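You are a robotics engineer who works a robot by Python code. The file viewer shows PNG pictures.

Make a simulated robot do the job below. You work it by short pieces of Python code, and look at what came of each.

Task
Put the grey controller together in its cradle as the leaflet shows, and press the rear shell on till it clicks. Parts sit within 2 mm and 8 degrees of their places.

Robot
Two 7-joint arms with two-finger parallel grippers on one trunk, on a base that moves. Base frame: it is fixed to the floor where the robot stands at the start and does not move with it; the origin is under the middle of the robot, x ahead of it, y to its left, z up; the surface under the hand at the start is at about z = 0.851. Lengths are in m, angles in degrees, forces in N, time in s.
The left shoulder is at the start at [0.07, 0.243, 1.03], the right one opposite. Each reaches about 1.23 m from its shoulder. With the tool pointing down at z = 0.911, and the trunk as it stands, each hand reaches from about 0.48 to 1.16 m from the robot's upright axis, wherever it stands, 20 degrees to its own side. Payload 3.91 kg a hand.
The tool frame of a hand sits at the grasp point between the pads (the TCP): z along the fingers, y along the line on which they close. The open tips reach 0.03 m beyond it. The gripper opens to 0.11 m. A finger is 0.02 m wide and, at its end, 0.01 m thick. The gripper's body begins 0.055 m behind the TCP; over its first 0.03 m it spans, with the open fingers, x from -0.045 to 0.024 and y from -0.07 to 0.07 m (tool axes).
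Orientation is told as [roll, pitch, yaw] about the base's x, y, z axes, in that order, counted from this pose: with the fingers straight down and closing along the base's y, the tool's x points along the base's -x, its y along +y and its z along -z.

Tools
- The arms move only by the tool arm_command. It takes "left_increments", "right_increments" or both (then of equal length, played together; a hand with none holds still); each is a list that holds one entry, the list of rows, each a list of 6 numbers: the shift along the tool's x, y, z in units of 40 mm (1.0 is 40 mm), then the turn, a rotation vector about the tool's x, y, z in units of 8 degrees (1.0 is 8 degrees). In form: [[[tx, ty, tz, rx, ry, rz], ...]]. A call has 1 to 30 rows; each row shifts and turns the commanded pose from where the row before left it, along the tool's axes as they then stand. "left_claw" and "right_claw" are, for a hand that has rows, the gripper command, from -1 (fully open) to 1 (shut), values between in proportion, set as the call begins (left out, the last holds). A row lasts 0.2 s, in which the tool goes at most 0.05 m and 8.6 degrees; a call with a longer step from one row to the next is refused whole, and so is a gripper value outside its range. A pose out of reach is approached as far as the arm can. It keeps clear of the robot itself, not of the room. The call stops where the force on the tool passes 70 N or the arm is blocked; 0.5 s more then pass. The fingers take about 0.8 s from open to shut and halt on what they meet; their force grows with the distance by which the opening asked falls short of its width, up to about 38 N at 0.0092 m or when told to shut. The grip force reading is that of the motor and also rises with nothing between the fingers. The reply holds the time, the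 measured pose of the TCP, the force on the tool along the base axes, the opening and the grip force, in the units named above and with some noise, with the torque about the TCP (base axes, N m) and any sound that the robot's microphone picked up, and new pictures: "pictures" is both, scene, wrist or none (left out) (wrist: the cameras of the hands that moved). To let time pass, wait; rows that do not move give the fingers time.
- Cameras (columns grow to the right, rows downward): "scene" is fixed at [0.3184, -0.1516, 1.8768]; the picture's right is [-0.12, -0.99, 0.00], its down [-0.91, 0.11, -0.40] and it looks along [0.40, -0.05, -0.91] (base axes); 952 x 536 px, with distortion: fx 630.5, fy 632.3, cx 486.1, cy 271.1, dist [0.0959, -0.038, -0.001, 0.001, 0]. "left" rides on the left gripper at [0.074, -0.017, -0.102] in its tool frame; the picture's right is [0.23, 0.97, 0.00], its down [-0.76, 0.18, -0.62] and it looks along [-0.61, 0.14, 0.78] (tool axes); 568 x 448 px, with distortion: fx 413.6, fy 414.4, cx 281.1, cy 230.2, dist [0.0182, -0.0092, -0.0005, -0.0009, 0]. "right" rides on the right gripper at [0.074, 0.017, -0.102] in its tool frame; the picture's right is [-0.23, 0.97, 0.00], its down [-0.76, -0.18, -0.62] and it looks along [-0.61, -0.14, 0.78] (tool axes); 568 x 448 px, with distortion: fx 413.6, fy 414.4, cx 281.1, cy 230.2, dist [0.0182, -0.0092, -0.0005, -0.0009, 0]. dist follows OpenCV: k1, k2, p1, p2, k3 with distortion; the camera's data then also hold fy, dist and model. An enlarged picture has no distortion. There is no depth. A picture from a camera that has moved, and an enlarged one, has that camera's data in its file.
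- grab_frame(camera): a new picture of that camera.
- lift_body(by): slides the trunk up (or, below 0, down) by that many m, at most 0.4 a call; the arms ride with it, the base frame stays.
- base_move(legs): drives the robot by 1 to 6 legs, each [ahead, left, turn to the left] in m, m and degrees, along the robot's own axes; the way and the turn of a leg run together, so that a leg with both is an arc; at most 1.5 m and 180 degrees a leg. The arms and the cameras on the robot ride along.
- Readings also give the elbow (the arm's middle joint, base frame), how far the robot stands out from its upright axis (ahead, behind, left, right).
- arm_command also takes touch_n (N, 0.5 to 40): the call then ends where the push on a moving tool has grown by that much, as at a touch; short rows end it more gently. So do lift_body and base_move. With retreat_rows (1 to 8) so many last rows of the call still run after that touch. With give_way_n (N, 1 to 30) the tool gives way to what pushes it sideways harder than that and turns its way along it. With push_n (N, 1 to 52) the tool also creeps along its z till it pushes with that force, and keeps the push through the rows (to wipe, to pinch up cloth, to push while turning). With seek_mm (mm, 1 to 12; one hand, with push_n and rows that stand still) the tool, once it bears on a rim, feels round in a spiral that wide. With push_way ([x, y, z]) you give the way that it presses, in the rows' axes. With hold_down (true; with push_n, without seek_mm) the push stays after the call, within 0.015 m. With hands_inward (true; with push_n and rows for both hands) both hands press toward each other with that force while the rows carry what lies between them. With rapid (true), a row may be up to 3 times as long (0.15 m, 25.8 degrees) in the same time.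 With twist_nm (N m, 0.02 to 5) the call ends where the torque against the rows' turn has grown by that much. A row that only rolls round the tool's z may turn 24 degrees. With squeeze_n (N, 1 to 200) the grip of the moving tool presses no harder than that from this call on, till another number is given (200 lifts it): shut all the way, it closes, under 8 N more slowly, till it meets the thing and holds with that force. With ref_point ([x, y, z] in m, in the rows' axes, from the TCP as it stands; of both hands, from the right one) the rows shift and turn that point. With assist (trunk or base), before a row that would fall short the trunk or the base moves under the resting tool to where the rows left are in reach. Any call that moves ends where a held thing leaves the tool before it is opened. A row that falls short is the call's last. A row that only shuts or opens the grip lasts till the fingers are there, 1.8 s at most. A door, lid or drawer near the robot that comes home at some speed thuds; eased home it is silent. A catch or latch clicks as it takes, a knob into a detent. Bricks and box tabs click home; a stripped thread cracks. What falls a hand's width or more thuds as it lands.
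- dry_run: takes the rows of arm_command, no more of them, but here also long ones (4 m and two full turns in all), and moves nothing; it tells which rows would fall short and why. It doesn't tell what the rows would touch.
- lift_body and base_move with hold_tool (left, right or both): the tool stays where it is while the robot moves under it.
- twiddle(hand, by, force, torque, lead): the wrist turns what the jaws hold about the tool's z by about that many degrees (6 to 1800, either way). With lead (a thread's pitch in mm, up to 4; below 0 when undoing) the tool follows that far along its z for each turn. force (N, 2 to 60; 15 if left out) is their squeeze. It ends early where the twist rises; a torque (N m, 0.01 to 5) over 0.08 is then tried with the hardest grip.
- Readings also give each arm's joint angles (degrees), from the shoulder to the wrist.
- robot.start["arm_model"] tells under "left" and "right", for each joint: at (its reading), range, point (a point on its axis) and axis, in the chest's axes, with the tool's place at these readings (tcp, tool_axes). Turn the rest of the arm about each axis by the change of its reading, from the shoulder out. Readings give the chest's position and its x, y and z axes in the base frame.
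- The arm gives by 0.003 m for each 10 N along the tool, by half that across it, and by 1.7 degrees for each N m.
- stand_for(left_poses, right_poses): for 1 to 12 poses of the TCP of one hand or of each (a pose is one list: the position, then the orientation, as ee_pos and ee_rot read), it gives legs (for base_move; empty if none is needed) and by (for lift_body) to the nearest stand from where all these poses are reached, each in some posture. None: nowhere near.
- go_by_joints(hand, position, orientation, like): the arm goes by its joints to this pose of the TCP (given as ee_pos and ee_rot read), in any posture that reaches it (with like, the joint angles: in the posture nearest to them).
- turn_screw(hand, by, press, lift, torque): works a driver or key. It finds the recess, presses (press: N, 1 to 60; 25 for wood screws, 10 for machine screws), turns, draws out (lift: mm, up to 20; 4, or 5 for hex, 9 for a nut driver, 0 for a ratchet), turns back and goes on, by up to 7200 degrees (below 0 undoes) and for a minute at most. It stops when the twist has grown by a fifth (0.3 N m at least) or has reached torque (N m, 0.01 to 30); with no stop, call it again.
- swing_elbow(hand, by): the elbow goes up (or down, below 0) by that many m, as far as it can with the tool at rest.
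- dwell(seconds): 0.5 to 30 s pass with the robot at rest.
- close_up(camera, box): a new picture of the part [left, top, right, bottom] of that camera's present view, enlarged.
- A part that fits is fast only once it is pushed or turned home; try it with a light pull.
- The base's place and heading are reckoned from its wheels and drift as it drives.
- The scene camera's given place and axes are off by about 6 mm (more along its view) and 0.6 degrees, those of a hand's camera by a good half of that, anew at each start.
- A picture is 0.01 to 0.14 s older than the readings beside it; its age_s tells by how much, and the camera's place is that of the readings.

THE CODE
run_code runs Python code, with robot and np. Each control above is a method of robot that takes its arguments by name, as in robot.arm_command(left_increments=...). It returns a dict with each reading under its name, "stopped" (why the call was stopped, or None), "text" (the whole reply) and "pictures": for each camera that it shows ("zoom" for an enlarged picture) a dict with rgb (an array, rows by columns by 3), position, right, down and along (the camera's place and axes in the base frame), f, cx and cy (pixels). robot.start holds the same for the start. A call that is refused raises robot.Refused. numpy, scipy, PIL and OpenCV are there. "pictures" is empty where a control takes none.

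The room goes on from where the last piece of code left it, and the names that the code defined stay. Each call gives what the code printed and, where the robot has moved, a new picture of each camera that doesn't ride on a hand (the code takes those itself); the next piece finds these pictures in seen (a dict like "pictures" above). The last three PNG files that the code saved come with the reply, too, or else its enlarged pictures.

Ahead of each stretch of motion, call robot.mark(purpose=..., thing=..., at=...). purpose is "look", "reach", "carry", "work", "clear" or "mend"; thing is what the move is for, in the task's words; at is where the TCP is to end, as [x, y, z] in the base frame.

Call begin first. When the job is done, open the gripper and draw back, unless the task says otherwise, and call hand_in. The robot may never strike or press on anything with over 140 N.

Request:
begin()

```text
The code runs in /workdir/runs/start0.
time: 0.0
left_ee_pos: [0.6349, 0.0842, 1.1142]
left_ee_rot: [0.0, 0.1, 0.0]
left_force: [0.1, -0.4, 0.2]
left_moment: [-0.01, -0.02, 0.03]
left_width: 0.1099
left_finger_force: 0.2
left_joint angles: [95.1, 35.0, -63.5, 112.5, -74.1, 115.0, -98.1]
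left_elbow: [0.5302, 0.5241, 1.0863]
right_ee_pos: [0.5742, -0.4673, 1.1391]
right_ee_rot: [0.0, 0.1, -0.1]
right_force: [-0.3, 0.1, 0.1]
right_moment: [0.03, -0.04, 0.01]
right_width: 0.1099
right_finger_force: 0.0
right_joint angles: [-4.8, 119.0, 22.7, 115.1, -57.1, 91.3, -147.3]
right_elbow: [0.1288, -0.7107, 1.3007]
trunk travel left (down, up): [-0.475, 0.465]
robot x, y, heading: [-0.0016, 0.0005, -0.2]
stands out: [0.687, 0.27, 0.615, 0.811]
chest position: [0.0078, -0.0028, 1.0295]
chest axes: [[1.0, 0.0, -0.0077], [0.0, 1.0, 0.0022], [0.0077, -0.0022, 1.0]]
at 0 s; pictures: scene
```

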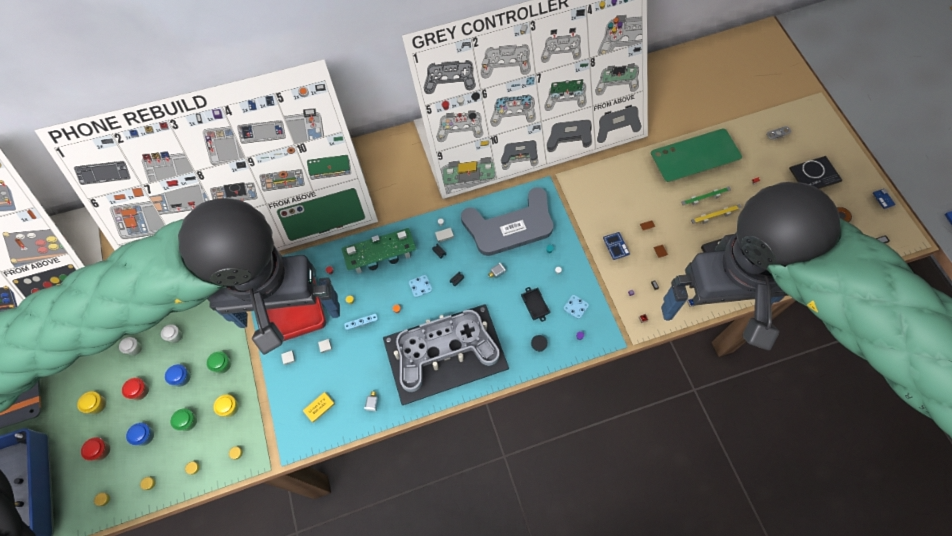

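```python
from PIL import Image
import cv2, json
print(robot.start.keys())
print(robot.start['text'] if 'text' in robot.start else '')
def save(p,name):
    Image.fromarray(p['rgb']).save(name)
def cu(cam,box,name):
    r=robot.close_up(camera=cam,box=box)
    p=r['pictures']['zoom']
    save(p,name)
    return p
z1=cu('scene',[395,0,665,200],'z1.png')
print(z1['rgb'].shape,{k:v for k,v in z1.items() if k!='rgb'})
z2=cu('scene',[250,170,640,470],'z2.png')
print(z2['rgb'].shape)
```

```text
dict_keys(['stopped', 'text', 'time', 'left_ee_pos', 'left_ee_rot', 'left_force', 'left_moment', 'left_width', 'left_finger_force', 'left_joint angles', 'left_elbow', 'right_ee_pos', 'right_ee_rot', 'right_force', 'right_moment', 'right_width', 'right_finger_force', 'right_joint angles', 'right_elbow', 'trunk travel left (down, up)', 'robot x, y, heading', 'stands out', 'chest position', 'chest axes', 'pictures', 'arm_model'])
time: 0.0
left_ee_pos: [0.6349, 0.0842, 1.1142]
left_ee_rot: [0.0, 0.1, 0.0]
left_force: [0.1, -0.4, 0.2]
left_moment: [-0.01, -0.02, 0.03]
left_width: 0.1099
left_finger_force: 0.2
left_joint angles: [95.1, 35.0, -63.5, 112.5, -74.1, 115.0, -98.1]
left_elbow: [0.5302, 0.5241, 1.0863]
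right_ee_pos: [0.5742, -0.4673, 1.1391]
right_ee_rot: [0.0, 0.1, -0.1]
right_force: [-0.3, 0.1, 0.1]
right_moment: [0.03, -0.04, 0.01]
right_width: 0.1099
right_finger_force: 0.0
right_joint angles: [-4.8, 119.0, 22.7, 115.1, -57.1, 91.3, -147.3]
right_elbow: [0.1288, -0.7107, 1.3007]
trunk travel left (down, up): [-0.475, 0.465]
robot x, y, heading: [-0.0016, 0.0005, -0.2]
stands out: [0.687, 0.27, 0.615, 0.811]
chest position: [0.0078, -0.0028, 1.0295]
chest axes: [[1.0, 0.0, -0.0077], [0.0, 1.0, 0.0022], [0.0077, -0.0022, 1.0]]
(537, 952, 3) {'position': array([ 0.3184, -0.1516,  1.8768]), 'right': array([-0.1207, -0.9927,  0.    ]), 'down': array([-0.9079,  0.1104, -0.4044]), 'along': array([ 0.4014, -0.0488, -0.9146]), 'f': 1731.3, 'cx': 357.4, 'cy': 729.2, 'age_s': 0.041}
(537, 952, 3)
at 0 s; pictures: z1.png, z2.png
```

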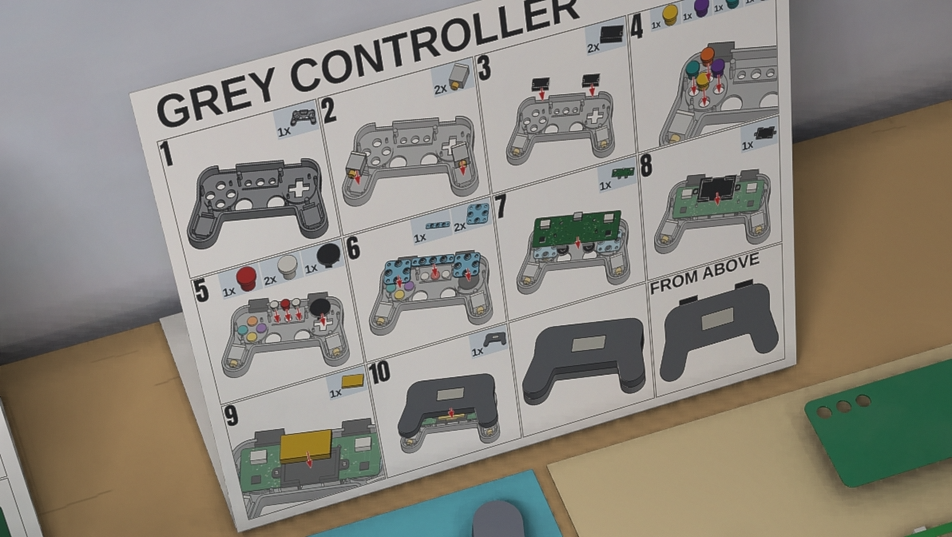

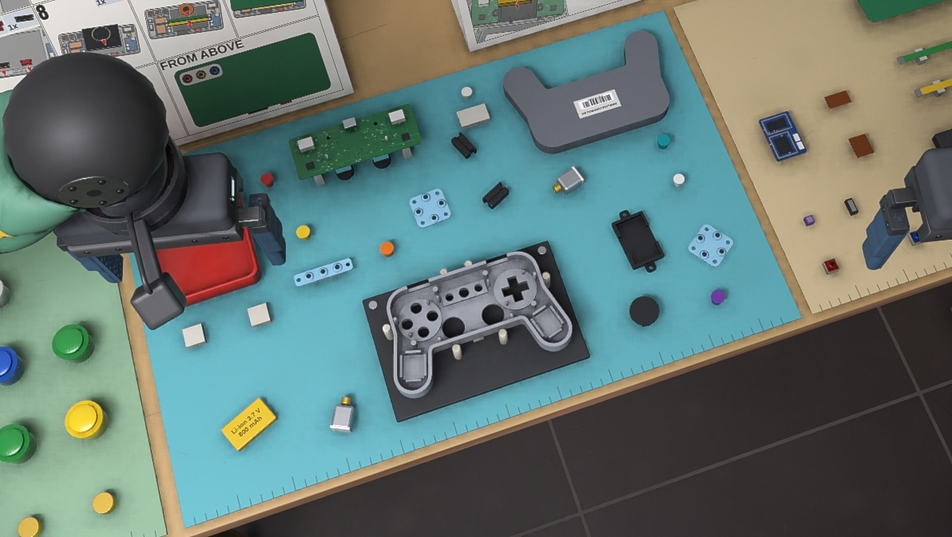

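```python
a=cu('scene',[405,25,535,105],'a.png')
b=cu('scene',[520,0,655,80],'b.png')
c=cu('scene',[415,80,545,155],'c.png')
print(a['f'],b['f'])
```

```text
4360.0 4329.0
at 0 s; pictures: a.png, b.png, c.png
```

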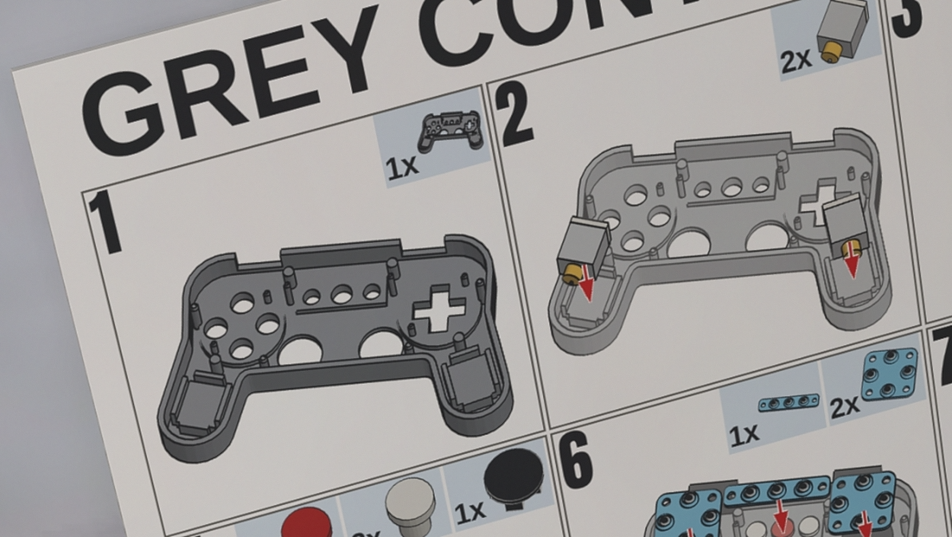

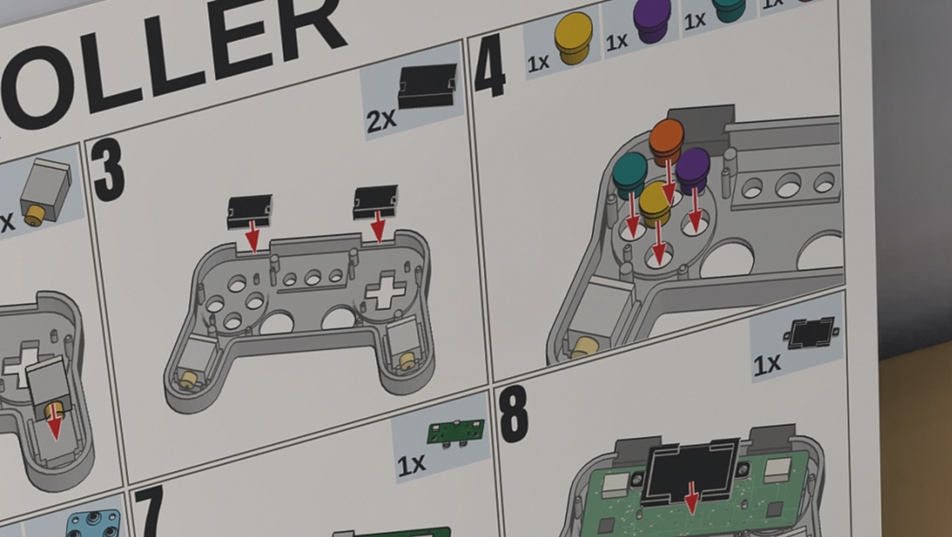

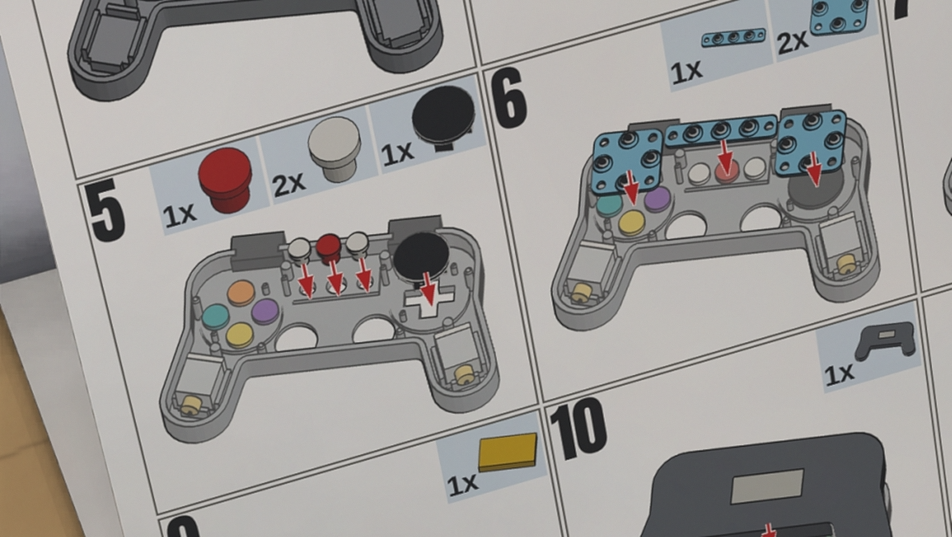

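```python
a=cu('scene',[530,45,660,120],'a.png')
b=cu('scene',[425,125,555,200],'b.png')
c=cu('scene',[530,90,660,170],'c.png')
```

```text
at 0 s; pictures: a.png, b.png, c.png
```

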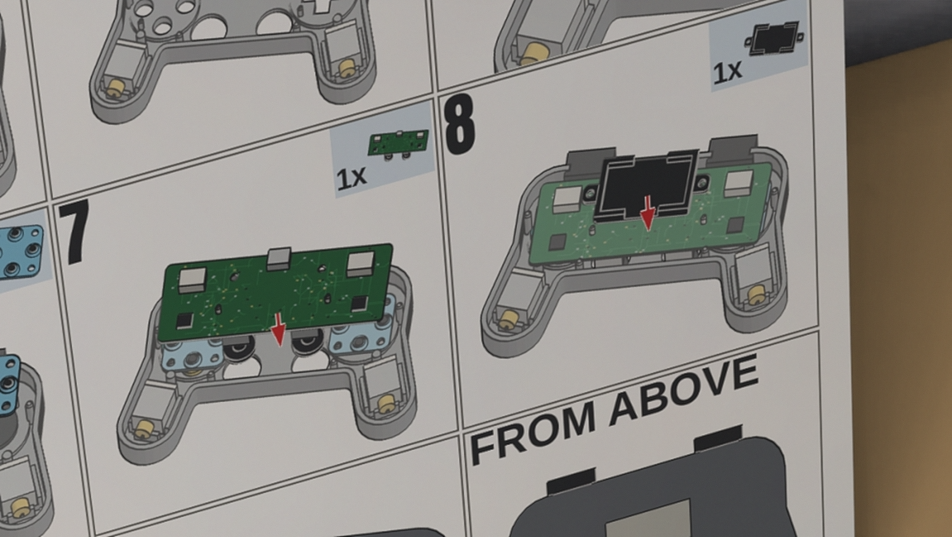

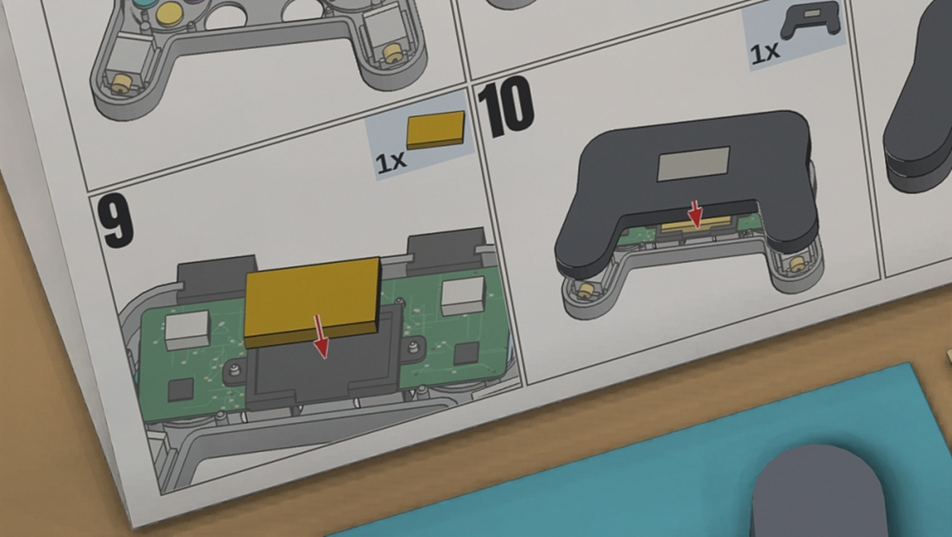

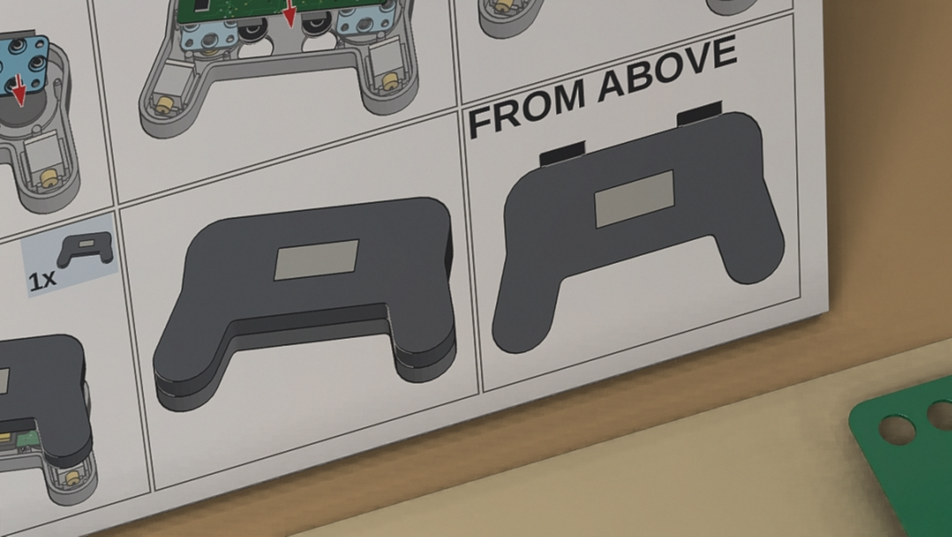

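```python
a=cu('scene',[370,300,530,410],'a.png')
b=cu('scene',[320,210,480,300],'b.png')
c=cu('scene',[440,180,600,290],'c.png')
print(a['f'],b['f'],c['f'])
```

```text
3098.5 3774.5 3091.8
at 0 s; pictures: a.png, b.png, c.png
```

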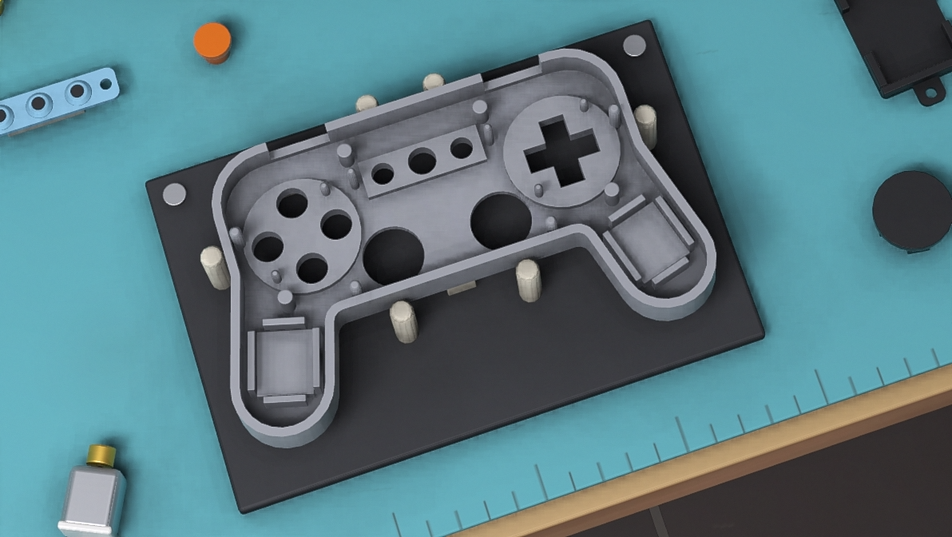

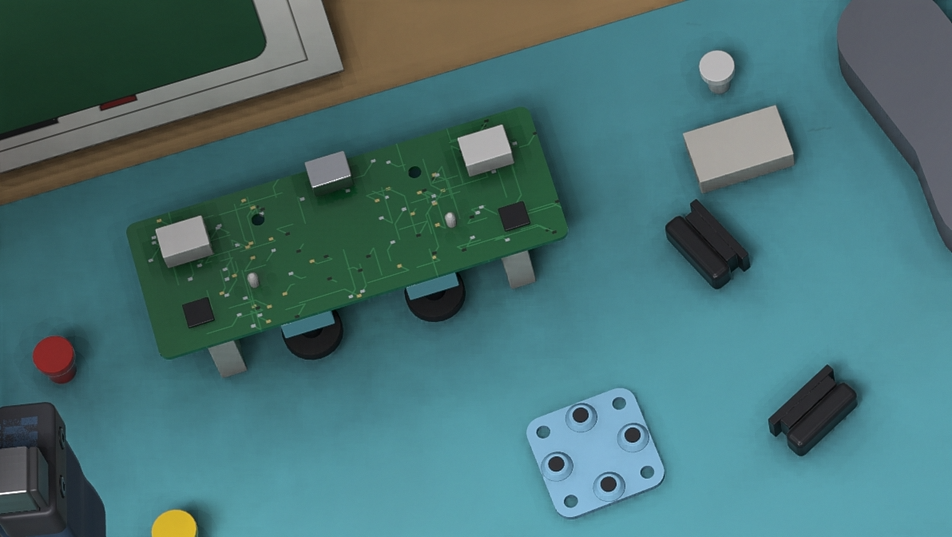

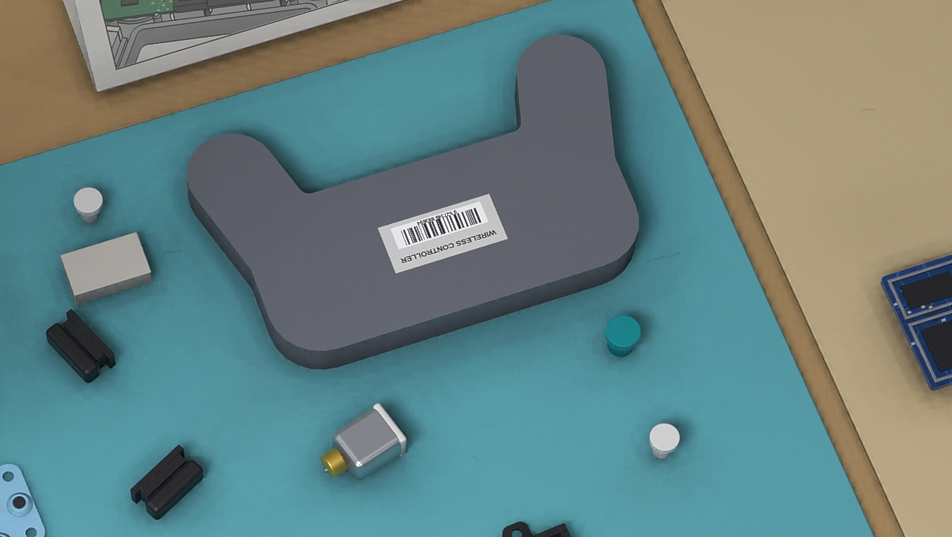

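```python
a=cu('scene',[470,265,630,355],'a.png')
b=cu('scene',[260,260,420,350],'b.png')
c=cu('scene',[260,340,420,430],'c.png')
```

```text
at 0 s; pictures: a.png, b.png, c.png
```

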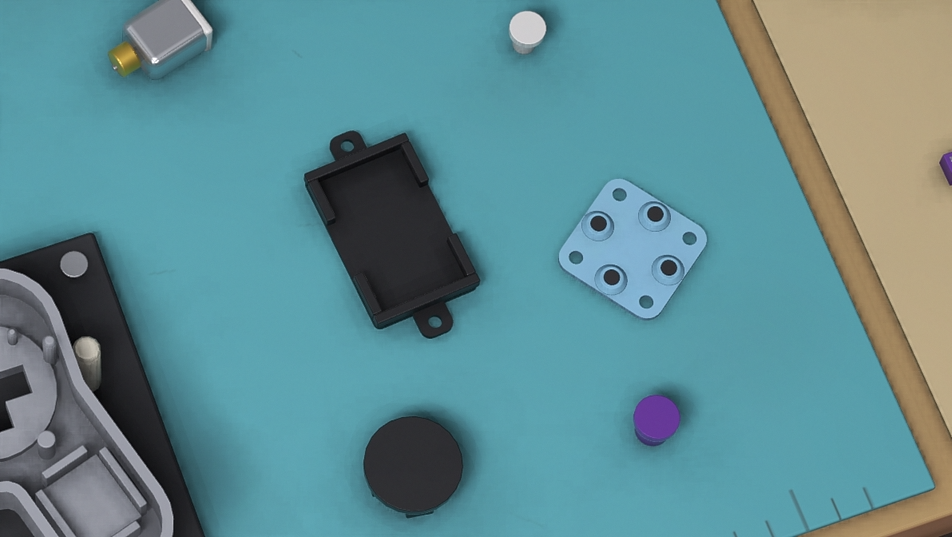

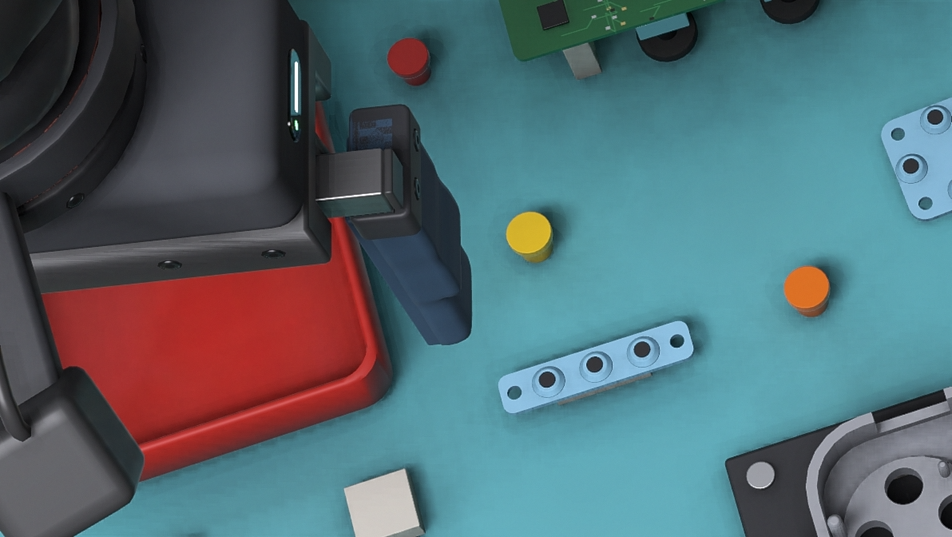

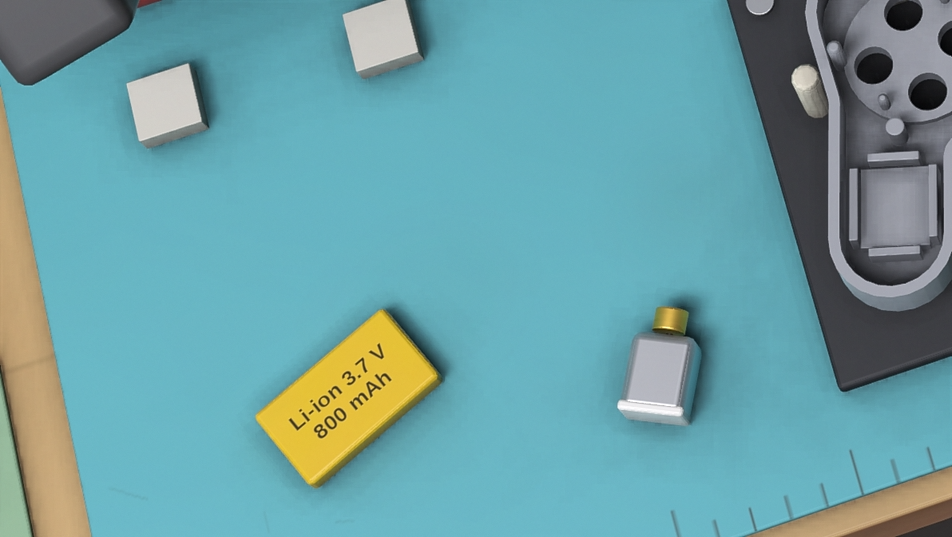

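```python
L0=robot.grab_frame(camera='left')['pictures']['left']
R0=robot.grab_frame(camera='right')['pictures']['right']
save(L0,'a.png');save(R0,'b.png')
print({k:v for k,v in L0.items() if k!='rgb'})
print({k:v for k,v in R0.items() if k!='rgb'})
print(robot.start['arm_model'])
print({k:v for k,v in robot.start['pictures']['scene'].items() if k!='rgb'})
```

```text
{'position': array([0.5623, 0.068 , 1.2156]), 'right': array([-0.227 ,  0.9739,  0.0017]), 'down': array([0.7637, 0.177 , 0.6208]), 'along': array([ 0.6044,  0.1422, -0.784 ]), 'f': 413.6, 'cx': 281.1, 'cy': 230.2, 'fy': 414.4, 'dist': array([ 0.0182, -0.0092, -0.0005, -0.0009,  0.    ]), 'model': 'radial', 'age_s': 0.043}
{'position': array([ 0.4996, -0.4515,  1.2409]), 'right': array([2.286e-01, 9.735e-01, 7.000e-04]), 'down': array([ 0.7612, -0.1792,  0.6233]), 'along': array([ 0.6069, -0.142 , -0.782 ]), 'f': 413.6, 'cx': 281.1, 'cy': 230.2, 'fy': 414.4, 'dist': array([ 0.0182, -0.0092, -0.0005, -0.0009,  0.    ]), 'model': 'radial', 'age_s': 0.044}
{'left': {'at': [95.05, 35.04, -63.53, 112.46, -74.15, 115.01, -98.09], 'range': [[-66.0, 170.0], [-23.0, 147.0], [-147.0, 147.0], [2.0, 144.0], [-164.0, 164.0], [-115.0, 115.0], [-172.0, 172.0]], 'point': [[0.0621, 0.1581, 0.0009], [0.0621, 0.2448, 0.0007], [0.1943, 0.3379, 0.0132], [0.5203, 0.5282, 0.0607], [0.5744, 0.3944, 0.1387], [0.6158, 0.0903, 0.2838], [0.6166, 0.0902, 0.2288]], 'axis': [[0.0, -1.0, 0.0022], [-0.0957, 0.0022, 0.9954], [-0.815, -0.5743, -0.0771], [0.3404, -0.3668, -0.8658], [-0.122, 0.8957, -0.4275], [0.9899, 0.1414, 0.0138], [-0.0144, 0.0032, 0.9999]], 'slides': [False, False, False, False, False, False, False], 'tcp': [0.6185, 0.0897, 0.0938], 'tool_axes': [[-0.9999, -0.0007, -0.0144], [-0.0007, 1.0, -0.0032], [0.0144, -0.0032, -0.9999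]]}, 'right': {'at': [-4.84, 118.99, 22.66, 115.13, -57.12, 91.33, -147.28], 'range': [[-66.0, 170.0], [-23.0, 147.0], [-147.0, 147.0], [2.0, 144.0], [-164.0, 164.0], [-115.0, 115.0], [-172.0, 172.0]], 'point': [[0.0621, -0.1536, 0.0015], [0.0621, -0.2402, 0.0017], [0.0681, -0.382, 0.0804], [0.1173, -0.7058, 0.2739], [0.2677, -0.6458, 0.2998], [0.5531, -0.4623, 0.3113], [0.5539, -0.4625, 0.2563]], 'axis': [[0.0, -1.0, 0.0022], [-0.9971, 0.0002, 0.0767], [0.0372, -0.8736, 0.4852], [-0.3222, 0.4491, 0.8334], [0.8407, 0.5405, 0.0337], [-0.5405, 0.8413, -0.0109], [0.0147, -0.0035, -0.9999]], 'slides': [False, False, False, False, False, False, False], 'tcp': [0.5559, -0.463, 0.1213], 'tool_axes': [[-0.9999, 0.0, -0.0147], [0.0, 1.0, -0.0035], [0.0147, -0.0035, -0.9999]]}}
{'position': array([ 0.3184, -0.1516,  1.8768]), 'right': array([-0.1207, -0.9927,  0.    ]), 'down': array([-0.9079,  0.1104, -0.4044]), 'along': array([ 0.4014, -0.0488, -0.9146]), 'f': 630.5, 'cx': 486.1, 'cy': 271.1, 'fy': 632.3, 'dist': array([ 0.0959, -0.038 , -0.001 ,  0.001 ,  0.    ]), 'model': 'radial', 'age_s': 0.041}
at 0 s; pictures: a.png, b.png
```

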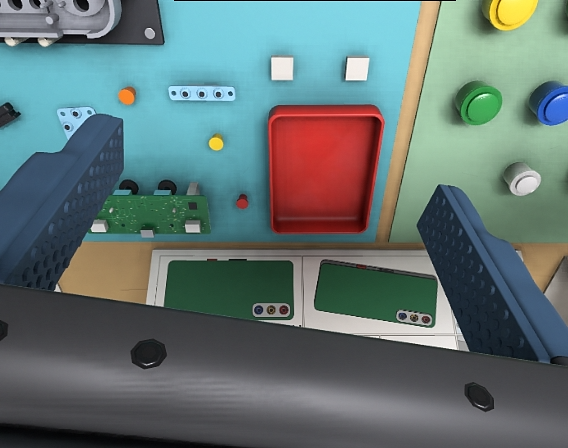

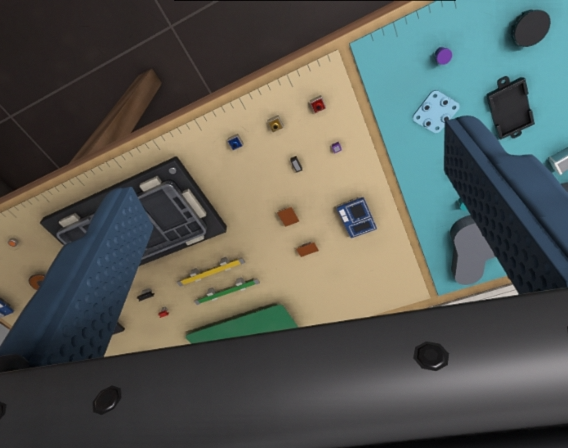

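```python
lib = r'''
import numpy as np, cv2
from PIL import Image, ImageDraw
from scipy.spatial.transform import Rotation as Rot
def save(p,name):
    Image.fromarray(p['rgb'] if isinstance(p,dict) else p).save(name)
def camR(p):
    M=np.array([p['right'],p['down'],p['along']],float)
    u,s,vt=np.linalg.svd(M); return u@vt      # rows: cam axes in base
def Kof(p):
    return np.array([[p['f'],0,p['cx']],[0,p.get('fy',p['f']),p['cy']],[0,0,1.]])
def Dof(p):
    return np.array(p['dist'],float) if 'dist' in p and p['dist'] is not None else np.zeros(5)
def proj(p,P):
    P=np.asarray(P,float); sh=P.shape[:-1]
    Q=(P.reshape(-1,3)-p['position'])@camR(p).T
    x=Q[:,0]/Q[:,2]; y=Q[:,1]/Q[:,2]
    k1,k2,p1,p2,k3=Dof(p); r2=x*x+y*y
    g=1+k1*r2+k2*r2*r2+k3*r2**3
    xd=x*g+2*p1*x*y+p2*(r2+2*x*x); yd=y*g+p1*(r2+2*y*y)+2*p2*x*y
    K=Kof(p)
    return np.stack([K[0,0]*xd+K[0,2],K[1,1]*yd+K[1,2]],-1).reshape(sh+(2,))
def ray(p,uv):
    uv=np.asarray(uv,float); sh=uv.shape[:-1]
    n=cv2.undistortPoints(uv.reshape(-1,1,2),Kof(p),Dof(p)).reshape(-1,2)
    d=np.c_[n,np.ones(len(n))]@camR(p)
    d/=np.linalg.norm(d,axis=1,keepdims=True)
    return d.reshape(sh+(3,))
def onz(p,uv,z):
    d=ray(p,uv); t=(z-p['position'][2])/d[...,2]
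    return p['position']+d*np.asarray(t)[...,None]
def tri(obs):
    A=np.zeros((3,3));b=np.zeros(3)
    for p,uv in obs:
        d=ray(p,uv); M=np.eye(3)-np.outer(d,d); A+=M; b+=M@p['position']
    X=np.linalg.solve(A,b)
    res=[np.linalg.norm((np.eye(3)-np.outer(ray(p,uv),ray(p,uv)))@(X-p['position'])) for p,uv in obs]
    return X,np.array(res)
'''
open('lib0.py','w').write(lib); exec(lib)
S0=robot.start['pictures']['scene']
for n,uv in dict(matBL=(281,465),matBR=(626,345),matTR=(554,174),cradle=(445,345),shell=(508,225),board=(378,248),batt=(318,406),m1=(371,402),m2=(498,270),purple=(580,335),dpad=(540,343),red=(329,269),teal=(550,247),holder=(535,303)).items():
    print(n,onz(S0,uv,0.853).round(4))
a=onz(S0,(281,465),0.853);b=onz(S0,(626,345),0.853)
print(np.degrees(np.arctan2(*(b-a)[1::-1])),np.linalg.norm(b-a))
zl=cu('left',[90,70,290,250],'a.png')
zr=cu('right',[400,0,568,160],'b.png')
zl2=cu('left',[0,0,170,134],'c.png')
print(zl['rgb'].shape,zl['f'])
```

```text
matBL [0.4822 0.1472 0.853 ]
matBR [ 0.6051 -0.4229  0.853 ]
matTR [ 0.9515 -0.3583  0.853 ]
cradle [ 0.6412 -0.121   0.853 ]
shell [ 0.8544 -0.2572  0.853 ]
board [ 0.8362 -0.0185  0.853 ]
batt [0.5655 0.0908 0.853 ]
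m1 [0.561  0.0065 0.853 ]
m2 [ 0.7673 -0.2275  0.853 ]
purple [ 0.6313 -0.3499  0.853 ]
dpad [ 0.6254 -0.2805  0.853 ]
red [0.8052 0.0692 0.853 ]
teal [ 0.8009 -0.3263  0.853 ]
holder [ 0.6976 -0.2832  0.853 ]
-77.83622279251044 0.5832526560527229
(447, 568, 3) 1031.6
at 0 s; pictures: a.png, b.png, c.png
```

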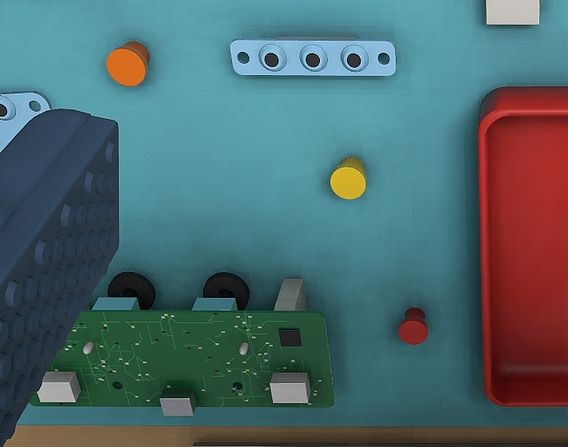

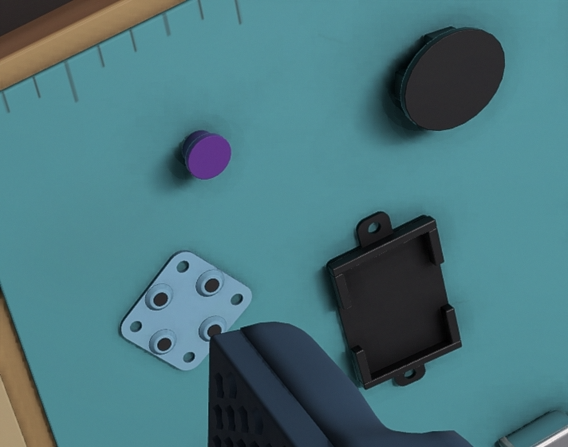

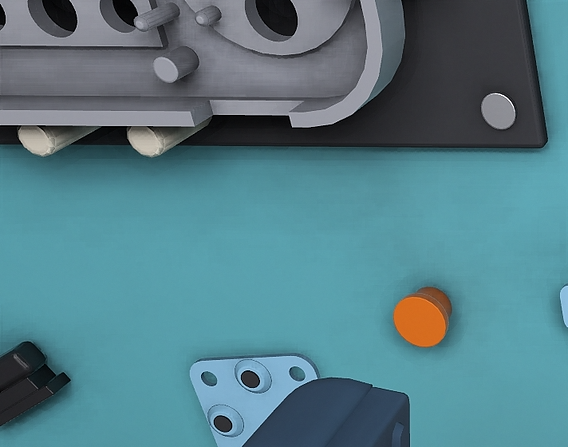

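```python
lib2 = r'''
SZ={'scene':(952,536),'left':(568,448),'right':(568,448)}
def zoomat(cam,uv,k=6.0):
    W,H=SZ[cam]; w=W/k;h=H/k
    l=min(max(uv[0]-w/2,0),W-w); t=min(max(uv[1]-h/2,0),H-h)
    return robot.close_up(camera=cam,box=[float(l),float(t),float(l+w),float(t+h)])['pictures']['zoom']
def tiles(cam,box,k=6.0,ov=0.12):
    W,H=SZ[cam]; w=W/k;h=H/k
    nx=max(1,int(np.ceil((box[2]-box[0]-w)/(w*(1-ov))))+1); ny=max(1,int(np.ceil((box[3]-box[1]-h)/(h*(1-ov))))+1)
    xs=np.linspace(box[0]+w/2,box[2]-w/2,nx) if nx>1 else [(box[0]+box[2])/2]
    ys=np.linspace(box[1]+h/2,box[3]-h/2,ny) if ny>1 else [(box[1]+box[3])/2]
    return [zoomat(cam,(x,y),k) for y in ys for x in xs]
def mosaic(ts,f=None):
    f=f or float(np.median([t['f'] for t in ts]))
    lo=np.min([[(0-t['cx'])/t['f'],(0-t['cy'])/t['f']] for t in ts],0)
    hi=np.max([[(t['rgb'].shape[1]-1-t['cx'])/t['f'],(t['rgb'].shape[0]-1-t['cy'])/t['f']] for t in ts],0)
    W,H=np.ceil((hi-lo)*f).astype(int)+1; cx,cy=-lo*f
    acc=np.zeros((H,W,3),np.float32); wt=np.zeros((H,W),np.float32)
    for t in ts:
        s=f/t['f']; M=np.array([[s,0,cx-s*t['cx']],[0,s,cy-s*t['cy']]])
        h,w=t['rgb'].shape[:2]
        yy,xx=np.mgrid[:h,:w]; w0=np.clip(np.minimum(np.minimum(xx,w-1-xx),np.minimum(yy,h-1-yy))-1,0,30).astype(np.float32)
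        ww=cv2.warpAffine(w0,M,(W,H)); im=cv2.warpAffine(t['rgb'].astype(np.float32),M,(W,H),flags=cv2.INTER_CUBIC)
        acc+=im*ww[...,None]; wt+=ww
    out=dict(rgb=np.clip(acc/np.maximum(wt,1e-6)[...,None],0,255).astype(np.uint8),f=f,cx=cx,cy=cy)
    for k in ('position','right','down','along'): out[k]=np.mean([t[k] for t in ts],0)
    return out
def ortho(p,c,z,ang,w,h,mmpx):
    # top view; picture up = direction ang (deg from base x), picture right = ang-90
    a=np.radians(ang); up=np.array([np.cos(a),np.sin(a),0]); rt=np.array([np.sin(a),-np.cos(a),0])
    W=int(round(w/mmpx));H=int(round(h/mmpx))
    yy,xx=np.mgrid[:H,:W]
    P=np.array([c[0],c[1],z])+((xx-(W-1)/2)*mmpx/1000)[...,None]*rt-((yy-(H-1)/2)*mmpx/1000)[...,None]*up
    uv=proj(p,P).astype(np.float32)
    im=cv2.remap(p['rgb'],uv[...,0],uv[...,1],cv2.INTER_CUBIC)
    return im
def gam(im,g=0.6):
    return (255*(im/255.)**g).astype(np.uint8)
'''
open('lib1.py','w').write(lib2); exec(lib2)
import time
t=time.time()
ts=tiles('scene',[240,165,640,470])
print(len(ts),time.time()-t,[round(x['f']) for x in ts])
SM0=mosaic(ts); print(SM0['rgb'].shape)
im=ortho(SM0,(0.72,-0.11),0.86,12.2,620,400,0.4)
save(im,'a.png')
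print(robot.grab_frame(camera='left')['text'])
```

```text
12 14.13232159614563 [3808, 3795, 3805, 3805, 3795, 3805, 3808, 3795, 3805, 3815, 3803, 3812]
(1828, 2396, 3)
taken
at 0 s; pictures: a.png
```

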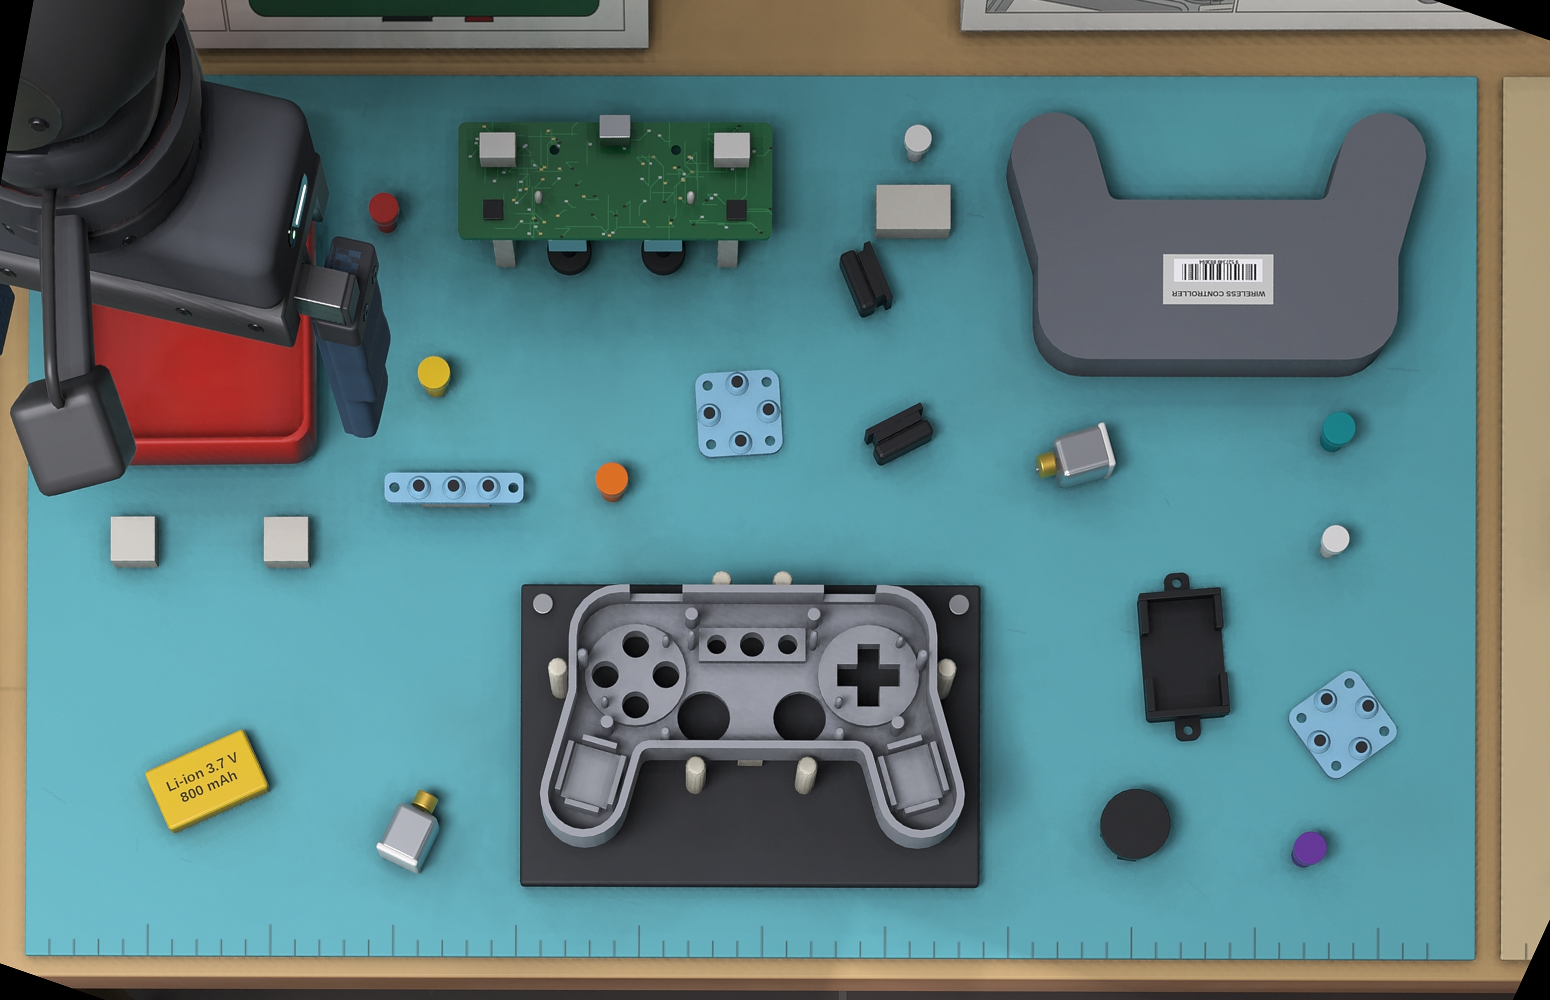

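```python
def crop(p,P,half,scale=3,g=1.0):
    uv=proj(p,P); x,y=uv
    M=np.array([[scale,0,half*scale-scale*x],[0,scale,half*scale-scale*y]])
    im=cv2.warpAffine(p['rgb'],M,(int(2*half*scale),int(2*half*scale)),flags=cv2.INTER_CUBIC)
    return gam(im,g) if g!=1 else im
def o2w(px,py,z=0.86):
    a=np.radians(12.2); up=np.array([np.cos(a),np.sin(a),0]); rt=np.array([np.sin(a),-np.cos(a),0])
    return np.array([0.72,-0.11,z])+(px-774.5)*0.0004*rt-(py-499.5)*0.0004*up
ims=[crop(SM0,o2w(*q),70,4,0.5) for q in [(866,280),(900,433),(1135,825)]]
ims2=[crop(SM0,o2w(*q),70,4,0.9) for q in [(1078,455),(410,832),(1338,432)]]
save(np.vstack([np.hstack(ims),np.hstack(ims2)]),'a.png')
save(ortho(SM0,o2w(752,715)[:2],0.86,12.2,190,130,0.125),'b.png')
tl=tiles('scene',[400,0,660,200],k=7); LF=mosaic(tl); print(LF['rgb'].shape)
save(gam(LF['rgb'],0.7),'c.png')
```

```text
(1382, 1822, 3)
at 0 s; pictures: a.png, b.png, c.png
```

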